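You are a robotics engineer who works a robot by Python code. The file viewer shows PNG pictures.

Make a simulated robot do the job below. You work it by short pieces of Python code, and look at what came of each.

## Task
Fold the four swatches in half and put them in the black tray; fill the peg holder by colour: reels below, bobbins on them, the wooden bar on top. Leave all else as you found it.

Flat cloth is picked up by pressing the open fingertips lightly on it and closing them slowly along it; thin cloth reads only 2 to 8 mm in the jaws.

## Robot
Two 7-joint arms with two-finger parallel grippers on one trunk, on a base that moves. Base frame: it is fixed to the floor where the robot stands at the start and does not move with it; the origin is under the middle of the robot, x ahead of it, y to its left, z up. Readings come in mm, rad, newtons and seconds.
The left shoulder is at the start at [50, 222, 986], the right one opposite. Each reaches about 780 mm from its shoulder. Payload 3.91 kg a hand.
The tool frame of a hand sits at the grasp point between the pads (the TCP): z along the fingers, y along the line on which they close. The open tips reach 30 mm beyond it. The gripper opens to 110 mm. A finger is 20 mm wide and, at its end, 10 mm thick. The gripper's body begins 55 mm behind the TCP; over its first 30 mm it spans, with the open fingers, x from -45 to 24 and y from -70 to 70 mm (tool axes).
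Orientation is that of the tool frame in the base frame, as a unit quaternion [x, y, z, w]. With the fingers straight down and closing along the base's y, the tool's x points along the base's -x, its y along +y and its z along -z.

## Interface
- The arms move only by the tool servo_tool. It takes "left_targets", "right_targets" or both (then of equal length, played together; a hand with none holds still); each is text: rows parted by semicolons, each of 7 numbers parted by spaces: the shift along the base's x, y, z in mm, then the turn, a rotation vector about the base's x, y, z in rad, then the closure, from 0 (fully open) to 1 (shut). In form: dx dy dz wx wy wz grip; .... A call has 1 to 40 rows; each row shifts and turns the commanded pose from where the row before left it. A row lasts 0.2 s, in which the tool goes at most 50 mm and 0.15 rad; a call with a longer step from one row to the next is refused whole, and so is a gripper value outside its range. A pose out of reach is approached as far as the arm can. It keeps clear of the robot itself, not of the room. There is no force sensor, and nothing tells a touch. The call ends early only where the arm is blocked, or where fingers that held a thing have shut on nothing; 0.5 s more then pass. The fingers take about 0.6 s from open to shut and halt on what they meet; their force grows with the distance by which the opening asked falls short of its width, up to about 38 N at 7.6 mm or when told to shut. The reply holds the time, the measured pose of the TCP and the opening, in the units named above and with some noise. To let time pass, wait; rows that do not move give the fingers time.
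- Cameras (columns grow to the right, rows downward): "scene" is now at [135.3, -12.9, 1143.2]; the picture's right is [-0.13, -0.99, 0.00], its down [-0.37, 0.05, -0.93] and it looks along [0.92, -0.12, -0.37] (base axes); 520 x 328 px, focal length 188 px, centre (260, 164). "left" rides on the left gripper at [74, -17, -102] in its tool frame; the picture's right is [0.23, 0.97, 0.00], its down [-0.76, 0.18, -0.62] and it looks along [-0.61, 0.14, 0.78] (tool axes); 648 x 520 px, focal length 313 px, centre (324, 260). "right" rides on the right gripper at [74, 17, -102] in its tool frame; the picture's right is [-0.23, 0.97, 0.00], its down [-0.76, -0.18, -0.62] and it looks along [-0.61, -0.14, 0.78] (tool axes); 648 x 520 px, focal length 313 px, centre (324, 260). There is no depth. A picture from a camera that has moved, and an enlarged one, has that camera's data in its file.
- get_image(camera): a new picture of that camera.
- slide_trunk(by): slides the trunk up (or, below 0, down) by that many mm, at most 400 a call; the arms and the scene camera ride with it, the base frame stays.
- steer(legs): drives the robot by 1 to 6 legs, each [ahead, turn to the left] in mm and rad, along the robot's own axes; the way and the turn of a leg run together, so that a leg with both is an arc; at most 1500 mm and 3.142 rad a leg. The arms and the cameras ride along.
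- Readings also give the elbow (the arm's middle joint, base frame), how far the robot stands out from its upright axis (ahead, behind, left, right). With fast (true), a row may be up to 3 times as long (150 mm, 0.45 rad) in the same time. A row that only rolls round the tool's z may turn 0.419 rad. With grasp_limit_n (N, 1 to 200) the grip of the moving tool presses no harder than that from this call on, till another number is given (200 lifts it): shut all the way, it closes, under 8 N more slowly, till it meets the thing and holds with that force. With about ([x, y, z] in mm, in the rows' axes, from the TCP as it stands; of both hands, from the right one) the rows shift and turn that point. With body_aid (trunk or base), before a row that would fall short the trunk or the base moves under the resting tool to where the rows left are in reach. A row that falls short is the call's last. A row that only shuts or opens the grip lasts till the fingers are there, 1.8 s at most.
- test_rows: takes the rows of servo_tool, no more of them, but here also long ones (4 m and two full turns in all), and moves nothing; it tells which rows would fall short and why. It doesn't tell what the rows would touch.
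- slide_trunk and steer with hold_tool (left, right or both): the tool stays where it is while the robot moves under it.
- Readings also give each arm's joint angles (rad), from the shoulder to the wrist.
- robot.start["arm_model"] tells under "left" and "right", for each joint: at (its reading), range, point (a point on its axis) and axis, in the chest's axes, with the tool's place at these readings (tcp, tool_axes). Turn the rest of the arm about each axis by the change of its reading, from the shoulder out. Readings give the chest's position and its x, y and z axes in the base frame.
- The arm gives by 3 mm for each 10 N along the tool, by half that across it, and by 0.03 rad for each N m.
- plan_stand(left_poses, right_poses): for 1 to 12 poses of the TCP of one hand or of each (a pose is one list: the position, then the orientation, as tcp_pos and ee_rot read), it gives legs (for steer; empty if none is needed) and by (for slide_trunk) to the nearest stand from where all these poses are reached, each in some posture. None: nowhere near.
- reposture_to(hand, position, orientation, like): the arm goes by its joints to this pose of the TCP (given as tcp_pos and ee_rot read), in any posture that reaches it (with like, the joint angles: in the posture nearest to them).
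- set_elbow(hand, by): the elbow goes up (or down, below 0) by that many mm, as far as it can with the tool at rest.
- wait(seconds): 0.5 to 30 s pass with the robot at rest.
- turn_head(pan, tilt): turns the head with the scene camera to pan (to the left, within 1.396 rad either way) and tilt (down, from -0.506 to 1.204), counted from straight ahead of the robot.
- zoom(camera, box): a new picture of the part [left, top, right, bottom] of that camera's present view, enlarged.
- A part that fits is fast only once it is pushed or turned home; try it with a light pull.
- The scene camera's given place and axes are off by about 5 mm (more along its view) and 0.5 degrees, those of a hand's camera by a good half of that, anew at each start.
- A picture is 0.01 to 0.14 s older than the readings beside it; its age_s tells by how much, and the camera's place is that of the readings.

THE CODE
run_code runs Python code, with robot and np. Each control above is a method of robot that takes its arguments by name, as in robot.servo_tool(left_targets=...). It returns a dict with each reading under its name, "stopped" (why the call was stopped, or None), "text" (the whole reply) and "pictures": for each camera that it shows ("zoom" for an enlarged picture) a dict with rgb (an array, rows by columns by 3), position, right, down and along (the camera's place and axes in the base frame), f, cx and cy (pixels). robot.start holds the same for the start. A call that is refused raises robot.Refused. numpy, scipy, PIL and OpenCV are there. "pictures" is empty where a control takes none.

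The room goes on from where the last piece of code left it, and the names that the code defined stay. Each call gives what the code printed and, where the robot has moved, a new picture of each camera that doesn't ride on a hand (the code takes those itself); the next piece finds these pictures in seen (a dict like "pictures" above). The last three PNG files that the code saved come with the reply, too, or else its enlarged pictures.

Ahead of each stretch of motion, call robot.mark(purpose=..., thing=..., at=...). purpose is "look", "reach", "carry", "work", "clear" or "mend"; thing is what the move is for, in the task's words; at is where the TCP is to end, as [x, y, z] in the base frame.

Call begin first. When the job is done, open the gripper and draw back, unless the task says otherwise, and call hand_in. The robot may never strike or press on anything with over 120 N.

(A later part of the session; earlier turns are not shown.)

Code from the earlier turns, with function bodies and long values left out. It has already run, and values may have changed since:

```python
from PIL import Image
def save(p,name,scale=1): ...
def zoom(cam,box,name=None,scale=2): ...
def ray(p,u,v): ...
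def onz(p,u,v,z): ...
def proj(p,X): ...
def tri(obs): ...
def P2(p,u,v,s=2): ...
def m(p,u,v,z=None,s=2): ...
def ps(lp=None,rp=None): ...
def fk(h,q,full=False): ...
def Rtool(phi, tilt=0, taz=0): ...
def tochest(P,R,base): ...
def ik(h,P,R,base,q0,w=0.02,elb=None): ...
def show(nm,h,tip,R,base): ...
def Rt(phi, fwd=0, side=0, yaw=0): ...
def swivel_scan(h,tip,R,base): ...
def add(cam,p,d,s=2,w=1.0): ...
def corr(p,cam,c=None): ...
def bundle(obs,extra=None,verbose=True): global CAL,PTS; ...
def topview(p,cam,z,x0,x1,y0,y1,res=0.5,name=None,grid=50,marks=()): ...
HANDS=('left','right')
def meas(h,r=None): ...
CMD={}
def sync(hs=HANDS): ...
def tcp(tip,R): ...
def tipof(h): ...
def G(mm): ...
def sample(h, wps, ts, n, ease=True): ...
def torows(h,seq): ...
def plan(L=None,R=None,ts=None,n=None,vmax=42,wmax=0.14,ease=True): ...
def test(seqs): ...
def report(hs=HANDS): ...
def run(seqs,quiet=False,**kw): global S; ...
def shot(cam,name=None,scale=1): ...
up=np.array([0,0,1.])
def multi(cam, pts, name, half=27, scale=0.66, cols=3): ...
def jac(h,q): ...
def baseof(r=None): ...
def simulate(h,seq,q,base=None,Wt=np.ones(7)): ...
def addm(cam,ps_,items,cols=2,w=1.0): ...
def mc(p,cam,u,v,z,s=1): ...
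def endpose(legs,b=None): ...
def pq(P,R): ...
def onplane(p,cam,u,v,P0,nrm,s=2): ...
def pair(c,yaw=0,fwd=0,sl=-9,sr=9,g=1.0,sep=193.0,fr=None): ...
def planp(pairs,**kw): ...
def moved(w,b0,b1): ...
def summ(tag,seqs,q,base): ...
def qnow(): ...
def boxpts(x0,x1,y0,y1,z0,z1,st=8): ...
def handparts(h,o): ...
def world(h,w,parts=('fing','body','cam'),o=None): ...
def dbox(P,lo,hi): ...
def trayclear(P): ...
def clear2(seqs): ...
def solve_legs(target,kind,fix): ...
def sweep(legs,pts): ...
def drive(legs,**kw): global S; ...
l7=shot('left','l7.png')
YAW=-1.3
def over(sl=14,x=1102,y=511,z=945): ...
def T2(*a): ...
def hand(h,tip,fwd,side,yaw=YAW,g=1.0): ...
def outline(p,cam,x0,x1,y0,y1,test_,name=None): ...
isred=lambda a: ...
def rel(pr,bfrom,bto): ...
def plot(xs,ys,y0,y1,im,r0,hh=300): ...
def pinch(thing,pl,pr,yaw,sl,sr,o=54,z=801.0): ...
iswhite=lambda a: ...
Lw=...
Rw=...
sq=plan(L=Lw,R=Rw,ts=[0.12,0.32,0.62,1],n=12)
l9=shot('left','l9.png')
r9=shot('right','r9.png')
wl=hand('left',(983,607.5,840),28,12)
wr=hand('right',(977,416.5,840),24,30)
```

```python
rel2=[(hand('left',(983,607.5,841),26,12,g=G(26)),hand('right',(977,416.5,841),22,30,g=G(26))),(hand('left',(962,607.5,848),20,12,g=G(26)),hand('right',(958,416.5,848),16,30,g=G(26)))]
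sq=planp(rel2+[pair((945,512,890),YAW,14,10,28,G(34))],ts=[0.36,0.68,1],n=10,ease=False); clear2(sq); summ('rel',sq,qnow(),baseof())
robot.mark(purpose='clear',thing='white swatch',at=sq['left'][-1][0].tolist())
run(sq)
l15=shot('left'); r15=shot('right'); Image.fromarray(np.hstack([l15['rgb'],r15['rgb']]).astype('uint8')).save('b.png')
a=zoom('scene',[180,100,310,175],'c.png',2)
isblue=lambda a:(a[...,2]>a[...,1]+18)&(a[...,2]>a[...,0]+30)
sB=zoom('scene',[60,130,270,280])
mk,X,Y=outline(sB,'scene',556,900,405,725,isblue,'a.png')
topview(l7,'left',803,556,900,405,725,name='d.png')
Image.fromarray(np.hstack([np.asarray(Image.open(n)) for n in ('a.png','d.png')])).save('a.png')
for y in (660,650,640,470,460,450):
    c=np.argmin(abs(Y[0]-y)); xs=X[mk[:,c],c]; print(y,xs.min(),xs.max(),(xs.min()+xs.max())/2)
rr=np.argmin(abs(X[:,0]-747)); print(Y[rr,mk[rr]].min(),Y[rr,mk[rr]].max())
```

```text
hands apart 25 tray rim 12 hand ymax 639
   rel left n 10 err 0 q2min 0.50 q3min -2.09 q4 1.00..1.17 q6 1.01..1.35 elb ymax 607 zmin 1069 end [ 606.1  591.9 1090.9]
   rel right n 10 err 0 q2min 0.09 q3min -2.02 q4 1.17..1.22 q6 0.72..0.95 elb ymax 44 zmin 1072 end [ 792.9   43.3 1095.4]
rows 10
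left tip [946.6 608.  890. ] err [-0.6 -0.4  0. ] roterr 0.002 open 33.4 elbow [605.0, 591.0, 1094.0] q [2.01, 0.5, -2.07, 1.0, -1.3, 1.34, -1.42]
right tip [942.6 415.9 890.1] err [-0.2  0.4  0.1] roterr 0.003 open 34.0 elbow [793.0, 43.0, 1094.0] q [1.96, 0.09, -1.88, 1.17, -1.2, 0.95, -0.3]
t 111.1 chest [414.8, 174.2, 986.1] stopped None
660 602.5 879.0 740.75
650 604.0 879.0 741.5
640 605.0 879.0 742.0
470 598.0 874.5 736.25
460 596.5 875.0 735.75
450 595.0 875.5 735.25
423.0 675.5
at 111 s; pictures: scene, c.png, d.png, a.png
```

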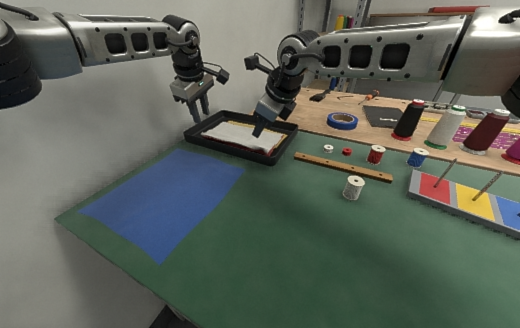

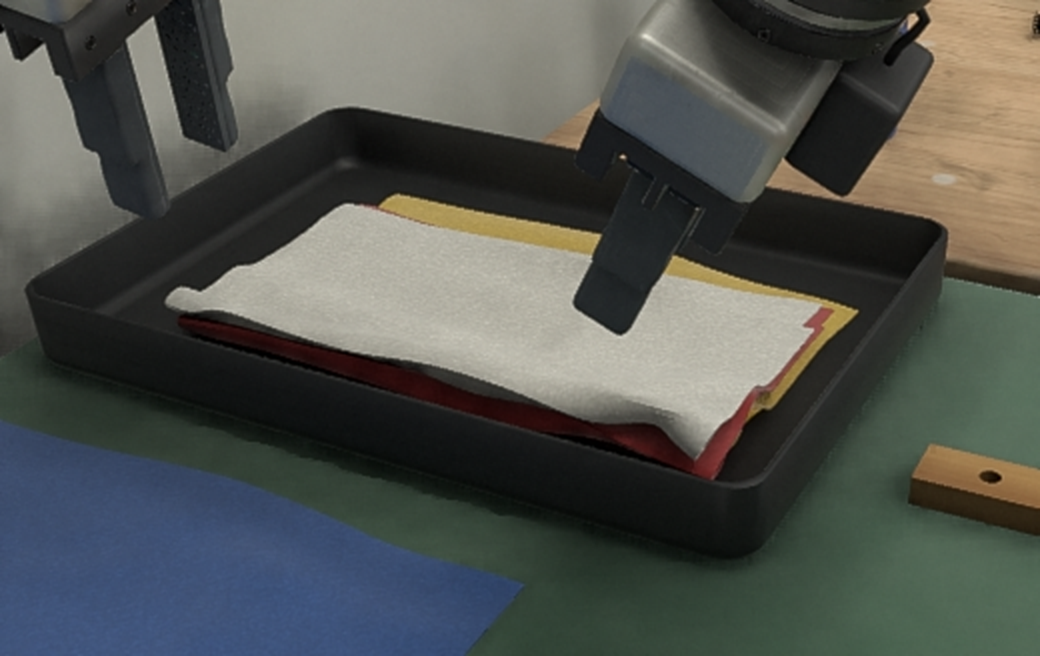

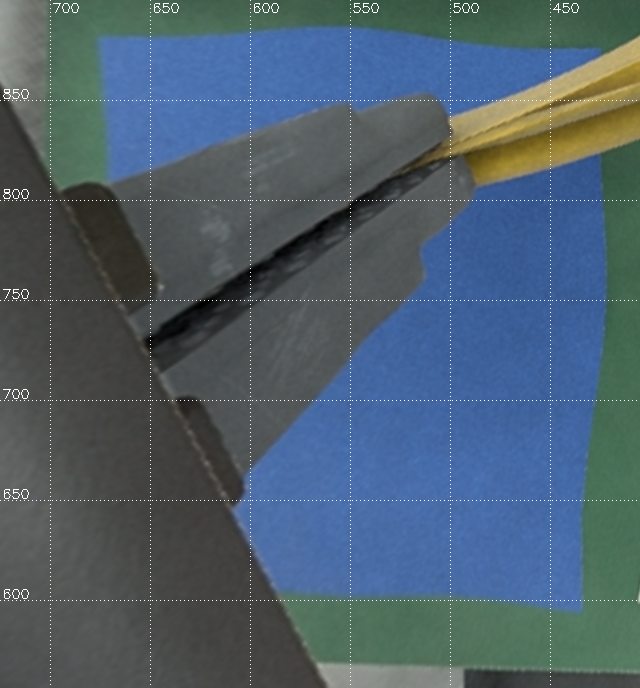

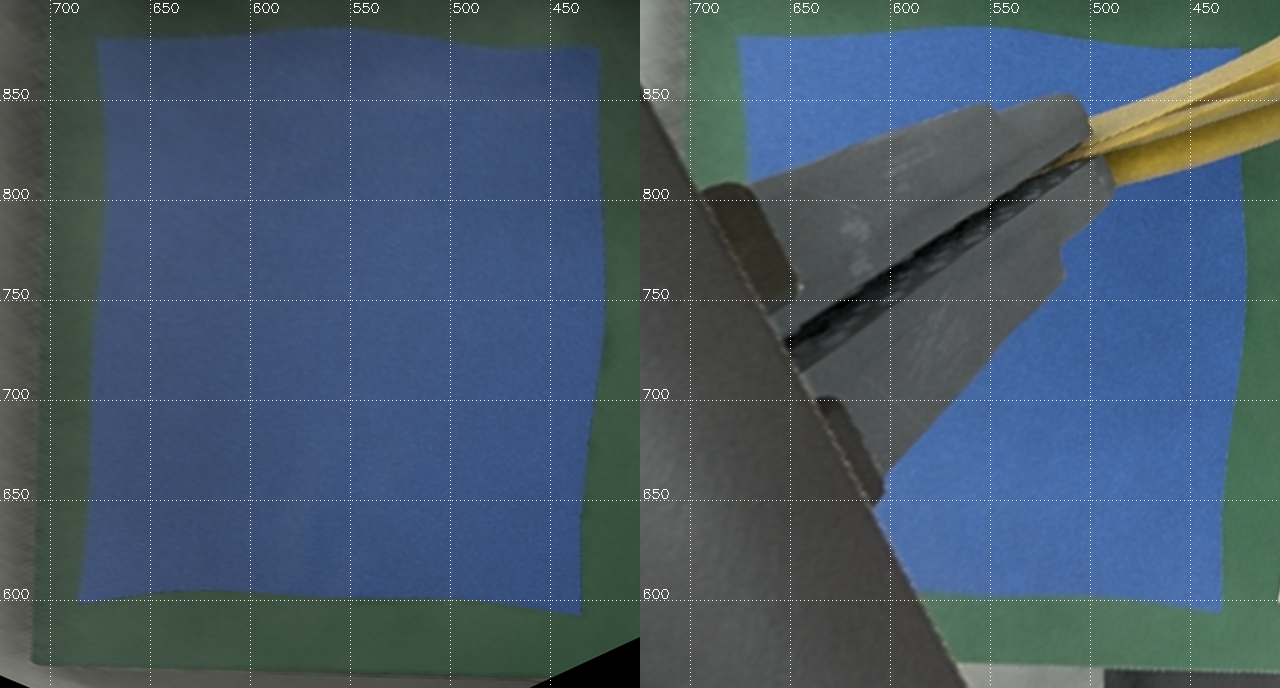

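```python
BL=(750.7,646.5); BR=(744.7,455.0); BY=-1.8
bT=baseof(); keep=dict(CMD)
for d in (130,145):
    e=endpose([[-d,0]])[0]; bB=(e[0],e[1],e[2],bT[3]); print(bB)
    for h in HANDS: CMD[h]=moved(keep[h],bT,bB)
    dn=(hand('left',(*BL,801),0,7,BY,G(50)),hand('right',(*BR,802.5),0,25,BY,G(50)))
    hov=tuple((w[0]+40*up,w[1],w[2]) for w in dn)
    sq=planp([hov,dn],ts=[0.7,1]); q=summ('blue',sq,qnow(),bB); clear2(sq)
    for h in HANDS: CMD[h]=sq[h][-1]
    cB=(np.array(BL)+BR)/2
    sq=planp([pair((*cB,920),BY,10,7,25,sep=191.6),pair((790,480,995),-2,18,6,25,sep=191)],ts=[0.55,1],n=12); q=summ('lift',sq,q,bB); clear2(sq)
    for h in HANDS: CMD[h]=moved(sq[h][-1],bB,bT)
    print('   elbow after drive',simulate('left',[CMD['left']],q['left'],bT)[0][1],'hand ymax',world('left',CMD['left'])[:,1].max())
    sq=planp([pair((1020,513,997),-1.5,36,10,30,sep=191),pair((1109,512,965),YAW,51,14,33,sep=191)],ts=[0.55,1]); q=summ('over',sq,q,bT); clear2(sq)
CMD.update(keep)
```

```text
(np.float64(289.8230021042387), np.float64(138.41243236872953), np.float64(15.979236324973472), 986.1)
   blue left n 6 err 0 q2min 0.55 q3min -2.13 q4 0.93..1.02 q6 1.38..1.50 elb ymax 587 zmin 1052 end [ 465.   587.3 1052.9]
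   blue right n 6 err 0 q2min -0.20 q3min -1.87 q4 0.87..1.12 q6 0.98..1.08 elb ymax 89 zmin 1034 end [ 651.5   89.9 1034.9]
   hands apart 20 tray rim 100 hand ymax 682
   lift left n 12 err 0 q2min 0.57 q3min -2.13 q4 0.98..1.06 q6 1.42..1.49 elb ymax 597 zmin 1059 end [ 445.7  564.5 1130.8]
   lift right n 12 err 0 q2min -0.20 q3min -1.87 q4 0.92..1.11 q6 1.01..1.16 elb ymax 88 zmin 1043 end [ 634.9   20.8 1149.1]
   hands apart 20 tray rim 115 hand ymax 682
   elbow after drive [ 570.6  600.3 1130.8] hand ymax 648.9189802549223
   over left n 6 err 0 q2min 0.24 q3min -1.99 q4 0.53..0.97 q6 0.78..1.41 elb ymax 595 zmin 1065 end [ 658.8  530.3 1065.5]
   over right n 6 err 0 q2min 0.01 q3min -1.99 q4 0.82..1.09 q6 0.60..1.11 elb ymax 66 zmin 1082 end [ 790.8   66.7 1082.6]
   hands apart 23 tray rim 110 hand ymax 647
(np.float64(275.4025792701121), np.float64(134.28309764204454), np.float64(15.979236324973472), 986.1)
   blue left n 5 err 0 q2min 0.54 q3min -2.11 q4 0.81..0.98 q6 1.39..1.50 elb ymax 570 zmin 1045 end [ 466.6  570.6 1045.8]
   blue right n 5 err 0 q2min -0.23 q3min -1.86 q4 0.76..1.08 q6 0.99..1.10 elb ymax 96 zmin 1026 end [ 632.    96.2 1026.3]
   hands apart 20 tray rim 107 hand ymax 682
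   lift left n 12 err 0 q2min 0.51 q3min -2.11 q4 0.85..0.94 q6 1.44..1.50 elb ymax 583 zmin 1052 end [ 446.4  548.9 1127.5]
   lift right n 12 err 0 q2min -0.23 q3min -1.85 q4 0.80..1.01 q6 1.05..1.17 elb ymax 94 zmin 1035 end [ 621.5   26.5 1142.3]
   hands apart 20 tray rim 115 hand ymax 682
   elbow after drive [ 585.8  588.9 1127.5] hand ymax 653.0483149816073
   over left n 6 err 0 q2min 0.24 q3min -1.99 q4 0.53..0.89 q6 0.78..1.41 elb ymax 587 zmin 1065 end [ 658.8  530.3 1065.7]
   over right n 6 err 0 q2min 0.01 q3min -2.00 q4 0.82..1.03 q6 0.60..1.12 elb ymax 66 zmin 1082 end [ 790.6   66.8 1082.9]
   hands apart 23 tray rim 110 hand ymax 650
at 111 s; pictures: none, as the robot has not moved
```

```python
robot.mark(purpose='reach',thing='blue swatch',at=dn[0][0].tolist())
drive([[-135,0]])
sq=planp([hov],n=6); print(test(sq)); summ('blue',sq,qnow(),baseof()); clear2(sq)
run(sq)
l16=shot('left'); r16=shot('right'); Image.fromarray(np.hstack([l16['rgb'],r16['rgb']]).astype('uint8')).save('b.png')
```

```text
base [284.3 136.9  15.9 986.1] stopped None stands out [660.0, 290.0, 420.0, 300.0]
left pred-meas [0.7 0.  0.5]
right pred-meas [ 0.1 -0.   0. ]
every row is in reach
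   blue left n 6 err 0 q2min 0.51 q3min -2.11 q4 0.88..1.00 q6 1.36..1.50 elb ymax 577 zmin 1066 end [ 464.4  577.1 1066.4]
   blue right n 6 err 0 q2min -0.21 q3min -1.88 q4 0.82..1.14 q6 0.97..1.09 elb ymax 92 zmin 1050 end [ 639.7   92.2 1050.6]
   hands apart 20 tray rim 95 hand ymax 682
rows 6
left tip [751.1 646.3 840.5] err [ 0.4 -0.1 -0.5] roterr 0.001 open 50.5 elbow [464.0, 577.0, 1064.0] q [1.92, 0.59, -2.09, 0.87, -1.27, 1.51, -1.68]
right tip [744.4 454.9 842.4] err [-0.3 -0.1 -0.1] roterr 0.003 open 50.9 elbow [640.0, 92.0, 1049.0] q [1.81, -0.21, -1.82, 0.82, -1.07, 1.1, -0.3]
t 115.3 chest [283.8, 136.8, 986.1] stopped None
at 115 s; pictures: scene, b.png
```

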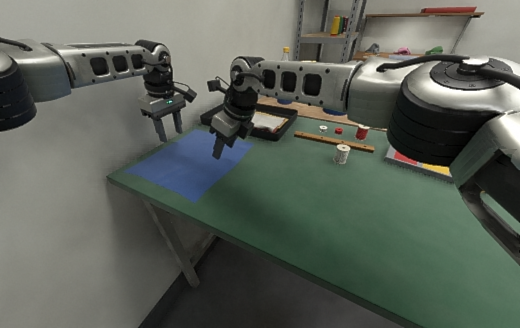

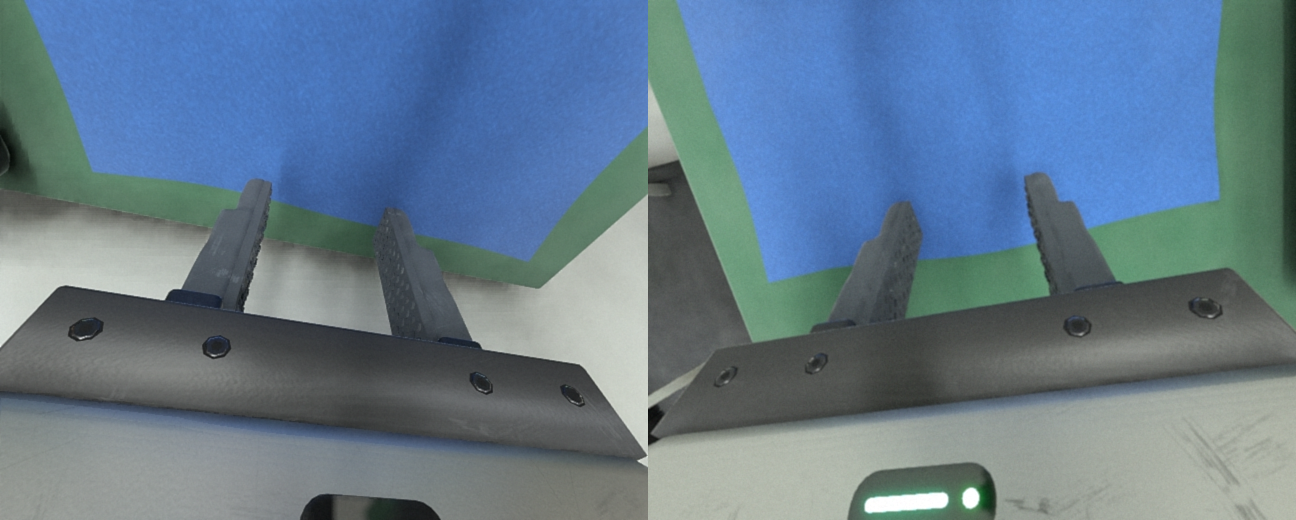

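```python
c=[mc(l16,'left',91,171,803),mc(l16,'left',528,262,803),mc(r16,'right',769-648,282,803),mc(r16,'right',1220-648,200,803)]
print(c,(c[0]+c[1])/2,(c[2]+c[3])/2)
def pinch2(thing,dn):
    u=lambda w,dz:(w[0]+dz*up,w[1],w[2])
    robot.mark(purpose='reach',thing=thing,at=dn[0][0].tolist())
    run(plan(L=[u(dn[0],10),dn[0]],R=[u(dn[1],10),dn[1]],ts=[0.55,1],n=6))
    give=[meas(h)[0][2]-CMD[h][0][2] for h in HANDS]
    if min(give)<0.8 or max(give)>4: print('give',give,'- not closed'); return False
    robot.mark(purpose='work',thing=thing,at=dn[0][0].tolist())
    run(plan(L=[dn[0][:2]+(1.0,)],R=[dn[1][:2]+(1.0,)],n=10,ease=False)); return True
ok=pinch2('blue swatch',dn)
l17=shot('left'); r17=shot('right'); Image.fromarray(np.hstack([l17['rgb'],r17['rgb']]).astype('uint8')).save('b.png')
```

```text
[array([883.1, 675.8, 803. ]), array([600.2, 685.6, 803. ]), array([594.4, 435. , 803. ]), array([876.7, 424.7, 803. ])] [741.7 680.7 803. ] [735.5 429.8 803. ]
rows 6
left tip [750.9 645.9 802.6] err [ 0.1 -0.5  1.6] roterr 0.004 open 50.5 elbow [465.0, 582.0, 1048.0] q [1.86, 0.61, -2.09, 0.91, -1.29, 1.43, -1.65]
right tip [744.3 455.2 805.3] err [-0.5  0.1  2.7] roterr 0.005 open 50.2 elbow [644.0, 91.0, 1031.0] q [1.75, -0.21, -1.85, 0.85, -1.11, 1.03, -0.29]
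t 117.1 chest [283.3, 136.5, 986.2] stopped None
rows 10
left tip [751.1 645.8 802.6] err [ 0.2 -0.6  1.6] roterr 0.006 open 2.1 elbow [465.0, 582.0, 1048.0] q [1.86, 0.61, -2.09, 0.91, -1.29, 1.43, -1.65]
right tip [744.1 455.2 805.4] err [-0.7 -0.   2.8] roterr 0.008 open 8.4 elbow [644.0, 91.0, 1031.0] q [1.75, -0.2, -1.85, 0.86, -1.11, 1.02, -0.28]
t 125.9 chest [283.3, 136.4, 986.2] stopped None
at 126 s; pictures: scene, b.png
```

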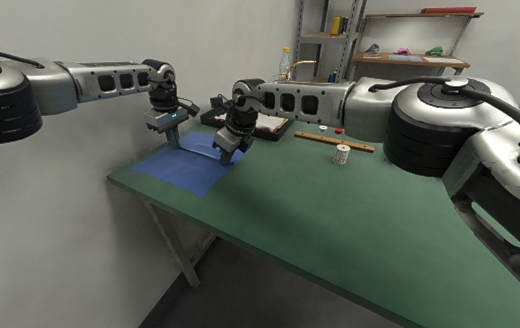

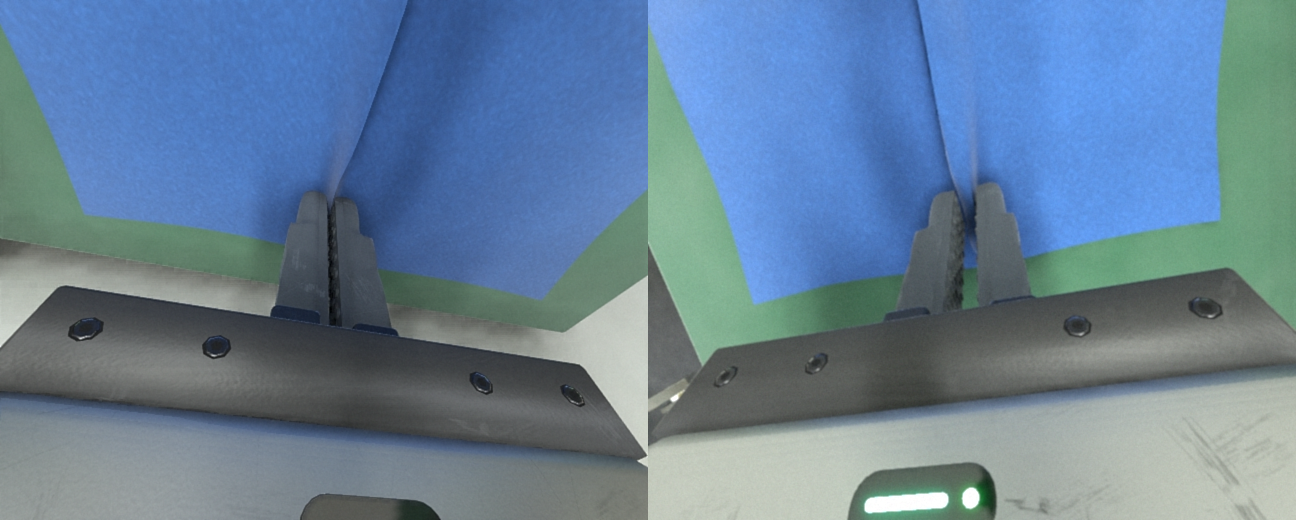

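```python
print('left far/near',mc(l17,'left',85,213,803),mc(l17,'left',541,300,803),'right far/near',mc(r17,'right',1221-648,219,803),mc(r17,'right',754-648,303,803))
cB=(np.array(BL)+BR)/2
sq=planp([pair((*cB,920),BY,8,7,25,sep=191.2),pair((790,482,998),-2,18,6,25,sep=190.5)],ts=[0.58,1],n=13); print(test(sq)); summ('lift',sq,qnow(),baseof()); clear2(sq)
robot.mark(purpose='work',thing='blue swatch',at=sq['left'][-1][0].tolist())
run(sq)
s18=zoom('scene',[130,50,330,180],'a.png',2); l18=shot('left'); r18=shot('right'); Image.fromarray(np.hstack([l18['rgb'],r18['rgb']]).astype('uint8')).save('b.png')
```

```text
left far/near [865.3 672.6 803. ] [612.4 681.2 803. ] right far/near [853.9 423.2 803. ] [613.7 431.6 803. ]
every row is in reach
   lift left n 13 err 0 q2min 0.55 q3min -2.09 q4 0.92..0.97 q6 1.44..1.53 elb ymax 588 zmin 1052 end [ 447.2  558.2 1127.4]
   lift right n 13 err 0 q2min -0.22 q3min -1.85 q4 0.85..1.04 q6 1.04..1.18 elb ymax 91 zmin 1036 end [ 628.7   26.3 1144.4]
   hands apart 19 tray rim 113 hand ymax 682
rows 13
left tip [793.2 576.8 997.6] err [-0.1 -0.3 -0.4] roterr 0.004 open 2.1 elbow [447.0, 559.0, 1128.0] q [2.16, 0.55, -1.96, 0.94, -1.25, 1.51, -1.52]
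right tip [786.2 386.8 998.5] err [-0.3 -0.1  0.4] roterr 0.005 open 2.1 elbow [629.0, 25.0, 1146.0] q [2.15, -0.0, -1.8, 1.05, -1.14, 1.18, -0.29]
t 129.0 chest [283.7, 136.9, 986.6] stopped None
at 130 s; pictures: scene, a.png, b.png
```

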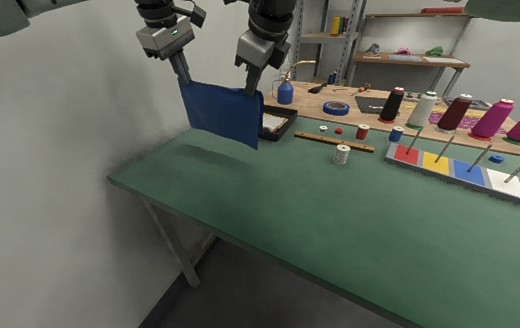

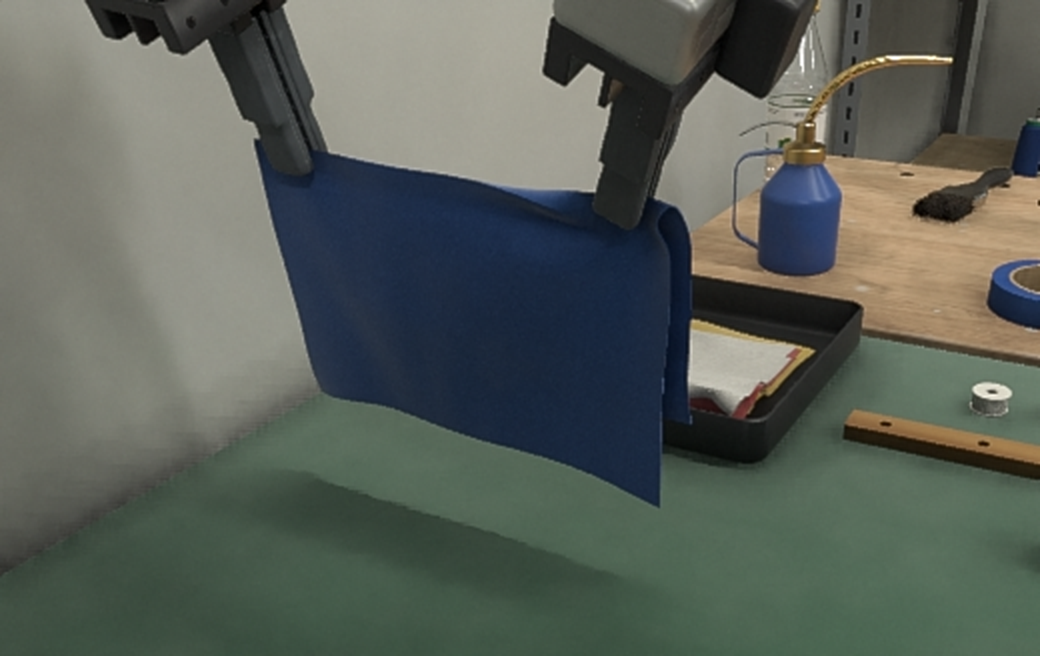

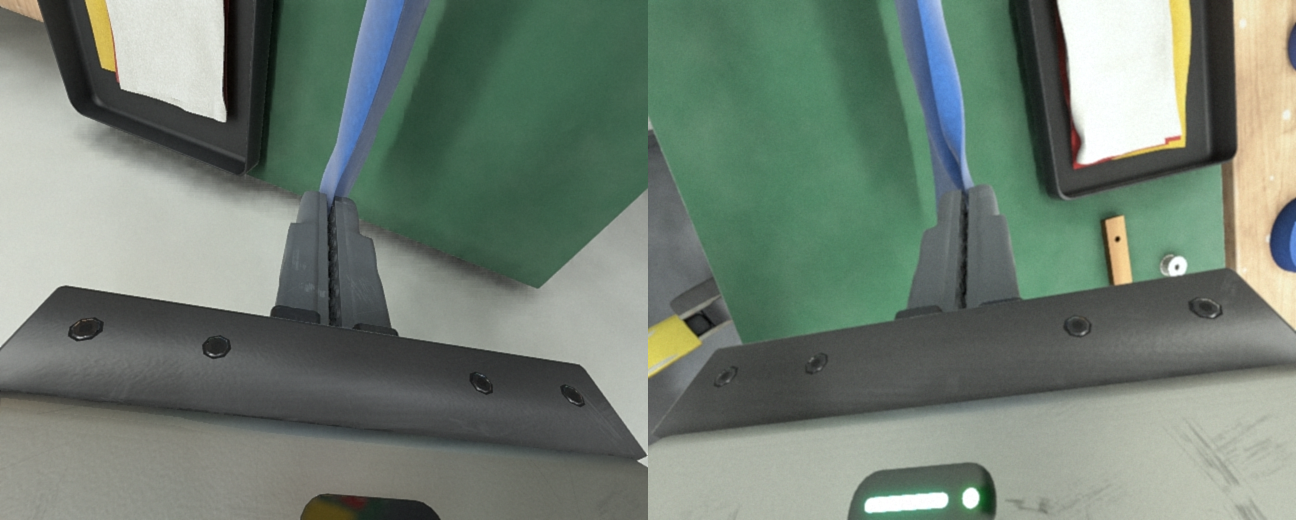

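```python
n_=np.array([1,-0.035,0.]); 
c1=onplane(s18,'scene',659,508,[783,380,0],n_); c2=onplane(s18,'scene',322,392,[793,580,0],n_); c3=onplane(s18,'scene',691,424,[798,380,0],n_)
print('near R',c1,'near L',c2,'far R',c3)
if min(c1[2],c2[2])>845:
    robot.mark(purpose='carry',thing='blue swatch',at=[975,602,865])
    drive([[135,0]])
    sq=planp([pair((1020,514,1000),-1.5,36,10,30,sep=190.5),pair((1112,514,972),YAW,53,14,33,sep=190.5)],ts=[0.55,1],n=11); t=test(sq); print(t); summ('over',sq,qnow(),baseof()); clear2(sq)
    if 'every' in t:
        run(sq)
        s14=zoom('scene',[170,60,330,170],'s8.png',2); l14=shot('left'); r14=shot('right'); Image.fromarray(np.hstack([l14['rgb'],r14['rgb']]).astype('uint8')).save('b.png')
```

```text
near R [782.6 369.  848. ] near L [793.9 605.1 863.2] far R [797.2 357.1 893.9]
base [410.8 172.8  15.7 986.6] stopped None stands out [640.0, 290.0, 430.0, 290.0]
left pred-meas [ 0.1 -0.   0.3]
right pred-meas [ 1.1 -0.3  0.3]
every row is in reach
   over left n 11 err 0 q2min 0.24 q3min -1.96 q4 0.49..0.94 q6 0.76..1.47 elb ymax 593 zmin 1062 end [ 658.3  526.5 1062.3]
   over right n 11 err 0 q2min -0.03 q3min -1.99 q4 0.76..1.05 q6 0.59..1.15 elb ymax 73 zmin 1079 end [ 783.8   73.6 1079.4]
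   hands apart 22 tray rim 114 hand ymax 648
rows 11
left tip [1113.4  609.   972.5] err [-0.9 -0.2  0.5] roterr 0.004 open 2.1 elbow [657.0, 531.0, 1062.0] q [1.86, 0.25, -1.92, 0.52, -1.48, 0.76, -1.4]
right tip [1110.   419.   972.4] err [0.1 0.3 0.5] roterr 0.003 open 2.1 elbow [785.0, 73.0, 1078.0] q [1.91, -0.02, -1.97, 0.76, -1.56, 0.6, -0.58]
t 134.7 chest [411.2, 173.0, 986.6] stopped None
at 135 s; pictures: scene, s8.png, b.png
```

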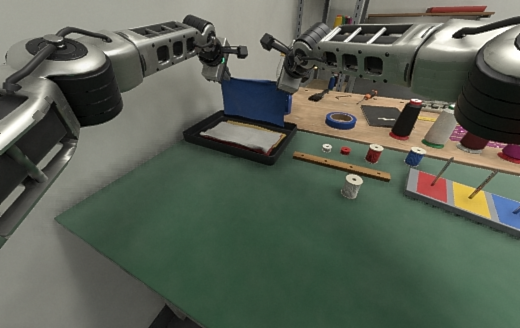

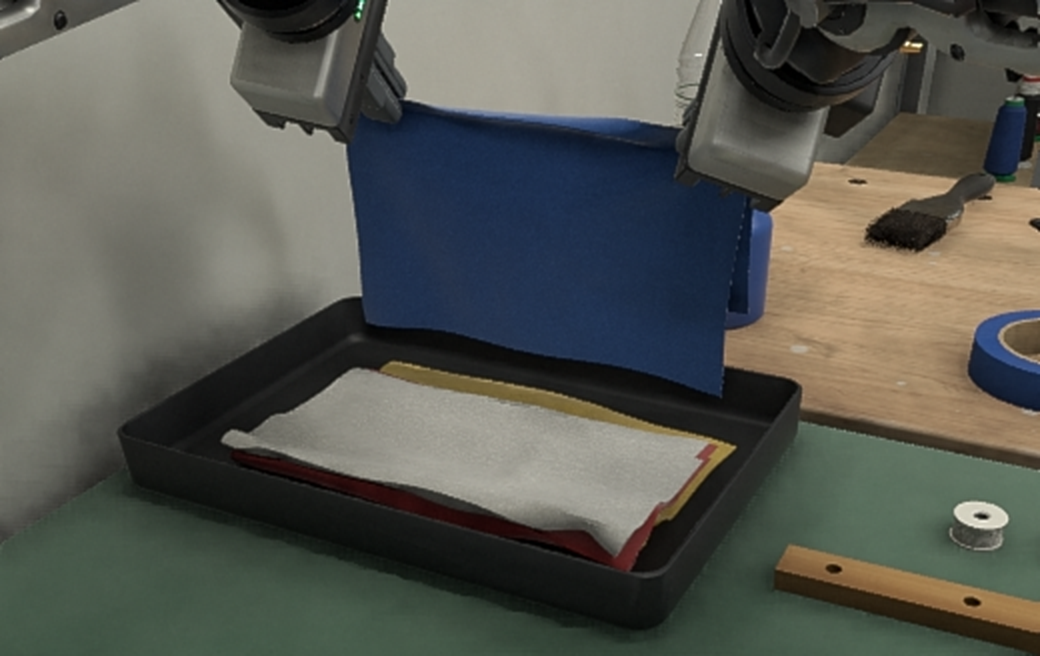

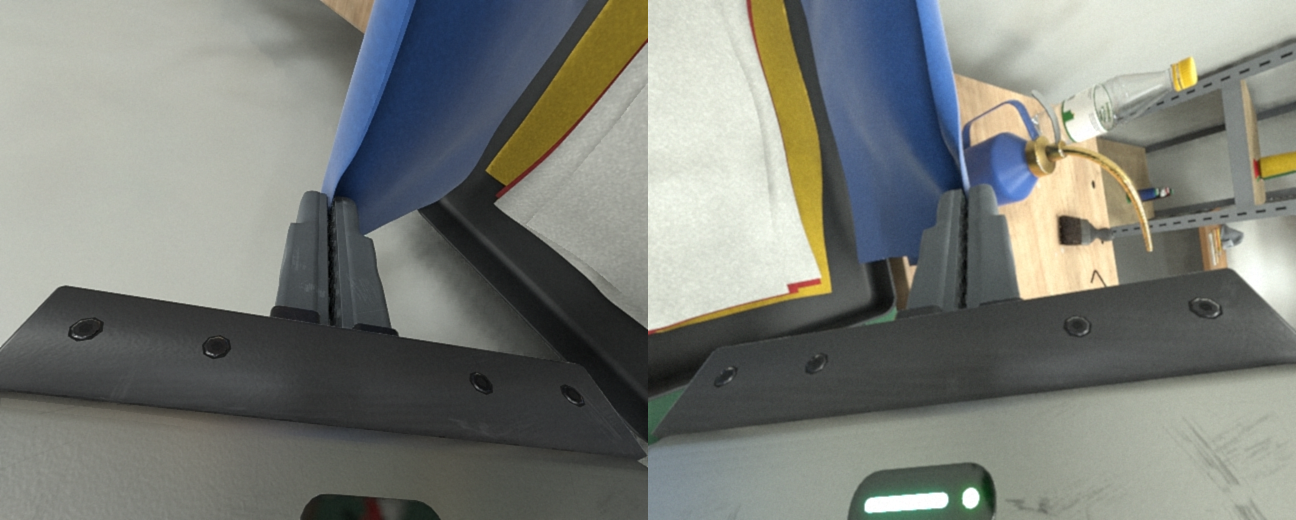

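```python
a=T2((s14,'scene',721,396,2),(r14,'right',861-648,263,1)); b=T2((s14,'scene',366,322,2),(l14,'left',442,196,1))
print('near right',a,'near left',b,'far right',[onplane(s14,'scene',747,313,[xx,388,0],np.array([1.,0,0])) for xx in (1110,1125,1140)])
print('white far-left corner',T2((s14,'scene',352,368,2),(l14,'left',494,203,1)),'white right',T2((s14,'scene',708,443,2),(r14,'right',820-648,278,1)))
print('white fold ends',T2((s14,'scene',222,440,2),(l18,'left',226,121,1)),T2((s14,'scene',616,556,2),(r18,'right',1082-648,165,1)))
```

```text
near right (array([1122.4,  399.2,  827.1]), [0.2, 0.2]) near left (array([1131.6,  657.8,  827.4]), [0.6, 0.6]) far right [array([1110. ,  384. ,  885.9]), array([1125. ,  388.3,  879.7]), array([1140. ,  392.6,  873.5])]
white far-left corner (array([1099. ,  647. ,  808.4]), [2.1, 2.1]) white right (array([1093.2,  395.3,  810.7]), [0.6, 0.6])
white fold ends (array([948.4, 630.4, 831.9]), [0.4, 0.4]) (array([952.5, 391.6, 819.3]), [3.4, 3.4])
at 135 s; pictures: none, as the robot has not moved
```

```python
Lw=[hand('left',(1098,607,954),51,14),hand('left',(1082,607,942),47,14),hand('left',(1084,607,912),47,14),hand('left',(1062,607,902),43,14),hand('left',(1022,607,876),36,13),hand('left',(992,607,845),30,12)]
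Rw=[hand('right',(1100,417,954),50,33),hand('right',(1083,417,942),46,33),hand('right',(1082,417,910),45,33),hand('right',(1060,417,900),41,33),hand('right',(1020,417,874),33,31),hand('right',(990,417,843),26,30)]
sq=plan(L=Lw,R=Rw,ts=[0.15,0.27,0.43,0.56,0.78,1],n=20); clear2(sq); summ('lay',sq,qnow(),baseof())
run(sq)
a=zoom('scene',[195,105,295,165],'a.png',2); b=zoom('right',[230,70,510,280],'b.png',1.5); c=zoom('left',[130,10,420,240],'c.png',1.5)
```

```text
hands apart 24 tray rim 35 hand ymax 634
   lay left n 20 err 0 q2min 0.26 q3min -2.09 q4 0.55..1.15 q6 0.76..0.97 elb ymax 605 zmin 1060 end [ 600.1  605.3 1068.3]
   lay right n 20 err 0 q2min -0.02 q3min -2.00 q4 0.77..1.16 q6 0.60..0.73 elb ymax 71 zmin 1067 end [ 796.8   46.3 1067.8]
rows 20
left tip [991.5 606.6 845. ] err [-0.5 -0.5 -0. ] roterr 0.003 open 2.1 elbow [600.0, 604.0, 1071.0] q [1.94, 0.55, -2.11, 1.16, -1.52, 0.95, -1.18]
right tip [990.1 417.2 843.2] err [0.1 0.2 0.2] roterr 0.002 open 2.1 elbow [796.0, 48.0, 1070.0] q [1.88, 0.07, -2.0, 1.16, -1.44, 0.73, -0.26]
t 140.0 chest [411.2, 173.0, 986.6] stopped None
at 140 s; pictures: scene, a.png, b.png, c.png
```

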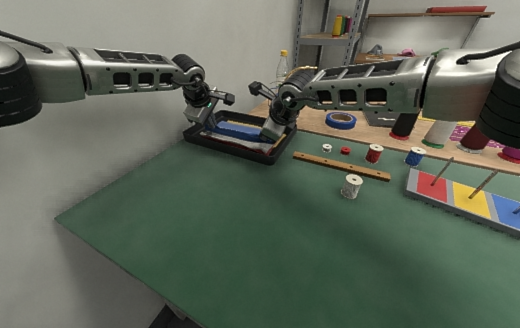

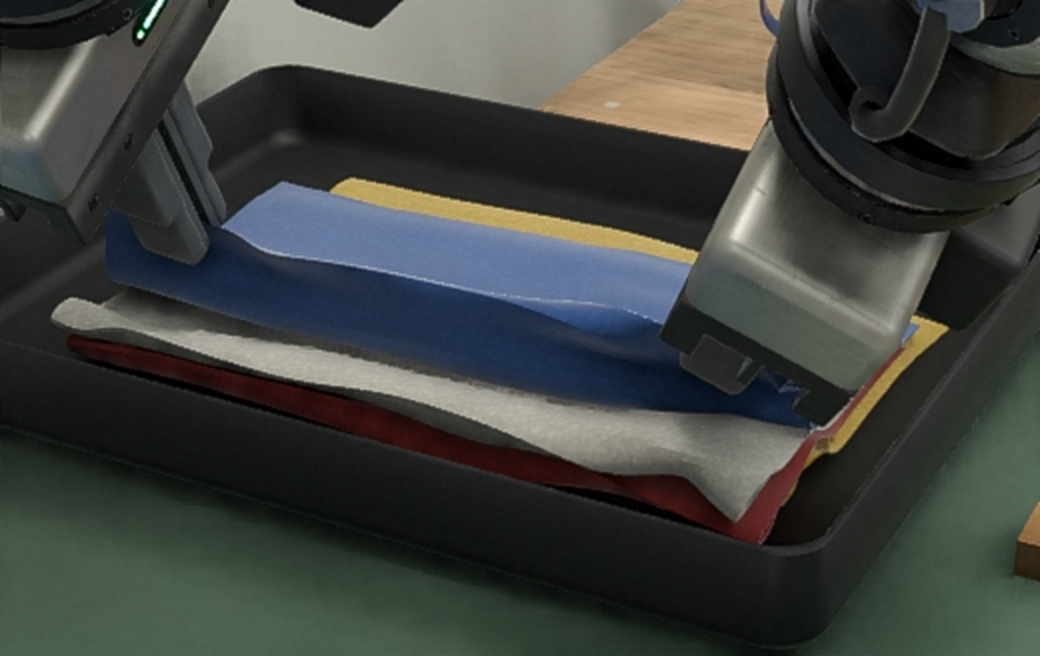

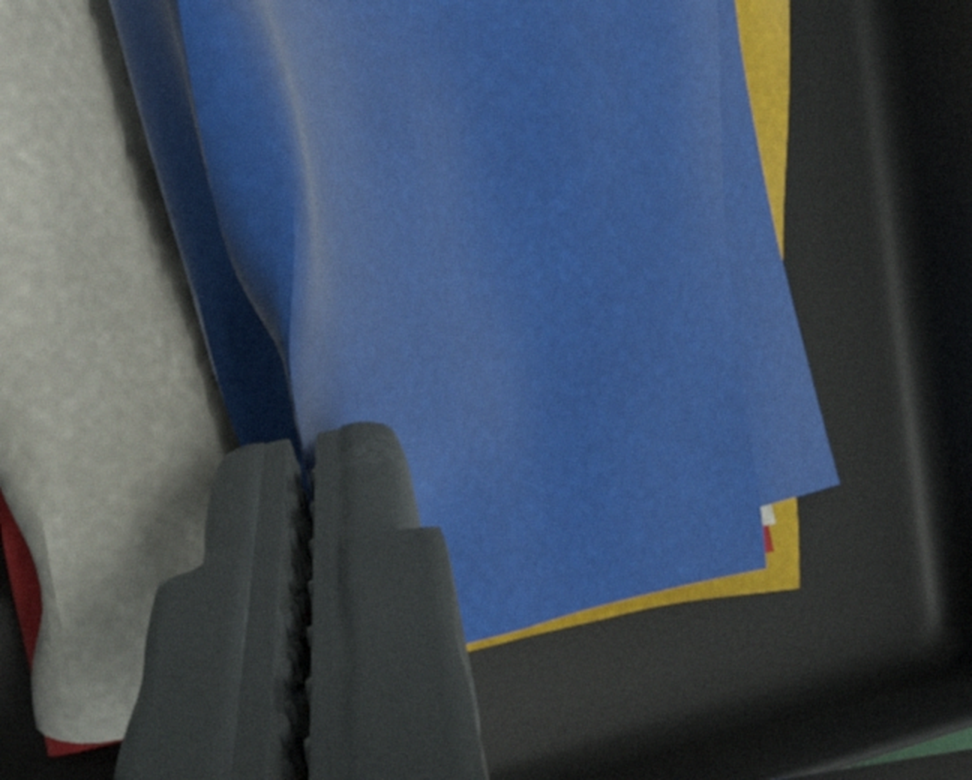

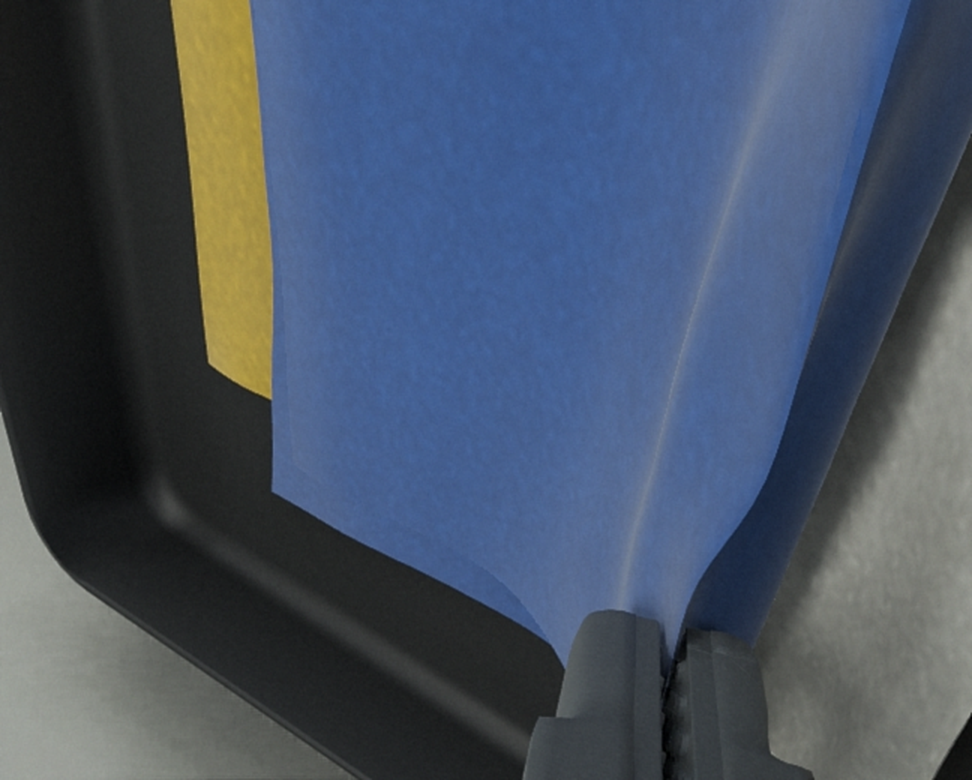

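```python
print('blue corners R',mc(b,'right',838,484,810,1.5),mc(b,'right',766,568,815,1.5),'L',mc(c,'left',272,491,810,1.5))
rel3=[(hand('left',(992,607,846),28,12,g=G(26)),hand('right',(990,417,845),24,30,g=G(26))),(hand('left',(970,607,852),23,12,g=G(26)),hand('right',(968,417,851),19,30,g=G(26)))]
sq=planp(rel3+[pair((950,505,955),YAW,18,8,26,G(44))],ts=[0.3,0.55,1],n=12,ease=False); clear2(sq); summ('rel',sq,qnow(),baseof())
robot.mark(purpose='clear',thing='blue swatch',at=sq['left'][-1][0].tolist())
run(sq)
l15=shot('left'); r15=shot('right'); Image.fromarray(np.hstack([l15['rgb'],r15['rgb']]).astype('uint8')).save('b.png')
a=zoom('scene',[180,100,310,175],'c.png',2)
```

```text
blue corners R [1111.8  399.5  810. ] [1087.   387.6  815. ] L [1103.3  649.3  810. ]
   hands apart 22 tray rim 21 hand ymax 635
   rel left n 12 err 0 q2min 0.47 q3min -2.11 q4 0.91..1.14 q6 0.97..1.41 elb ymax 602 zmin 1070 end [ 599.8  581.1 1113.6]
   rel right n 12 err 0 q2min 0.06 q3min -1.99 q4 1.08..1.17 q6 0.73..1.09 elb ymax 47 zmin 1065 end [ 775.    47.3 1120.9]
rows 12
left tip [951.9 600.9 955.9] err [-0.2 -0.6  0.9] roterr 0.004 open 44.1 elbow [601.0, 582.0, 1112.0] q [2.08, 0.48, -1.98, 0.91, -1.28, 1.42, -1.47]
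right tip [948.4 408.5 954.9] err [ 0.6 -0.1 -0. ] roterr 0.002 open 44.1 elbow [776.0, 47.0, 1119.0] q [2.05, 0.06, -1.82, 1.07, -1.2, 1.09, -0.35]
t 143.0 chest [411.2, 173.0, 986.6] stopped None
at 143 s; pictures: scene, b.png, c.png
```

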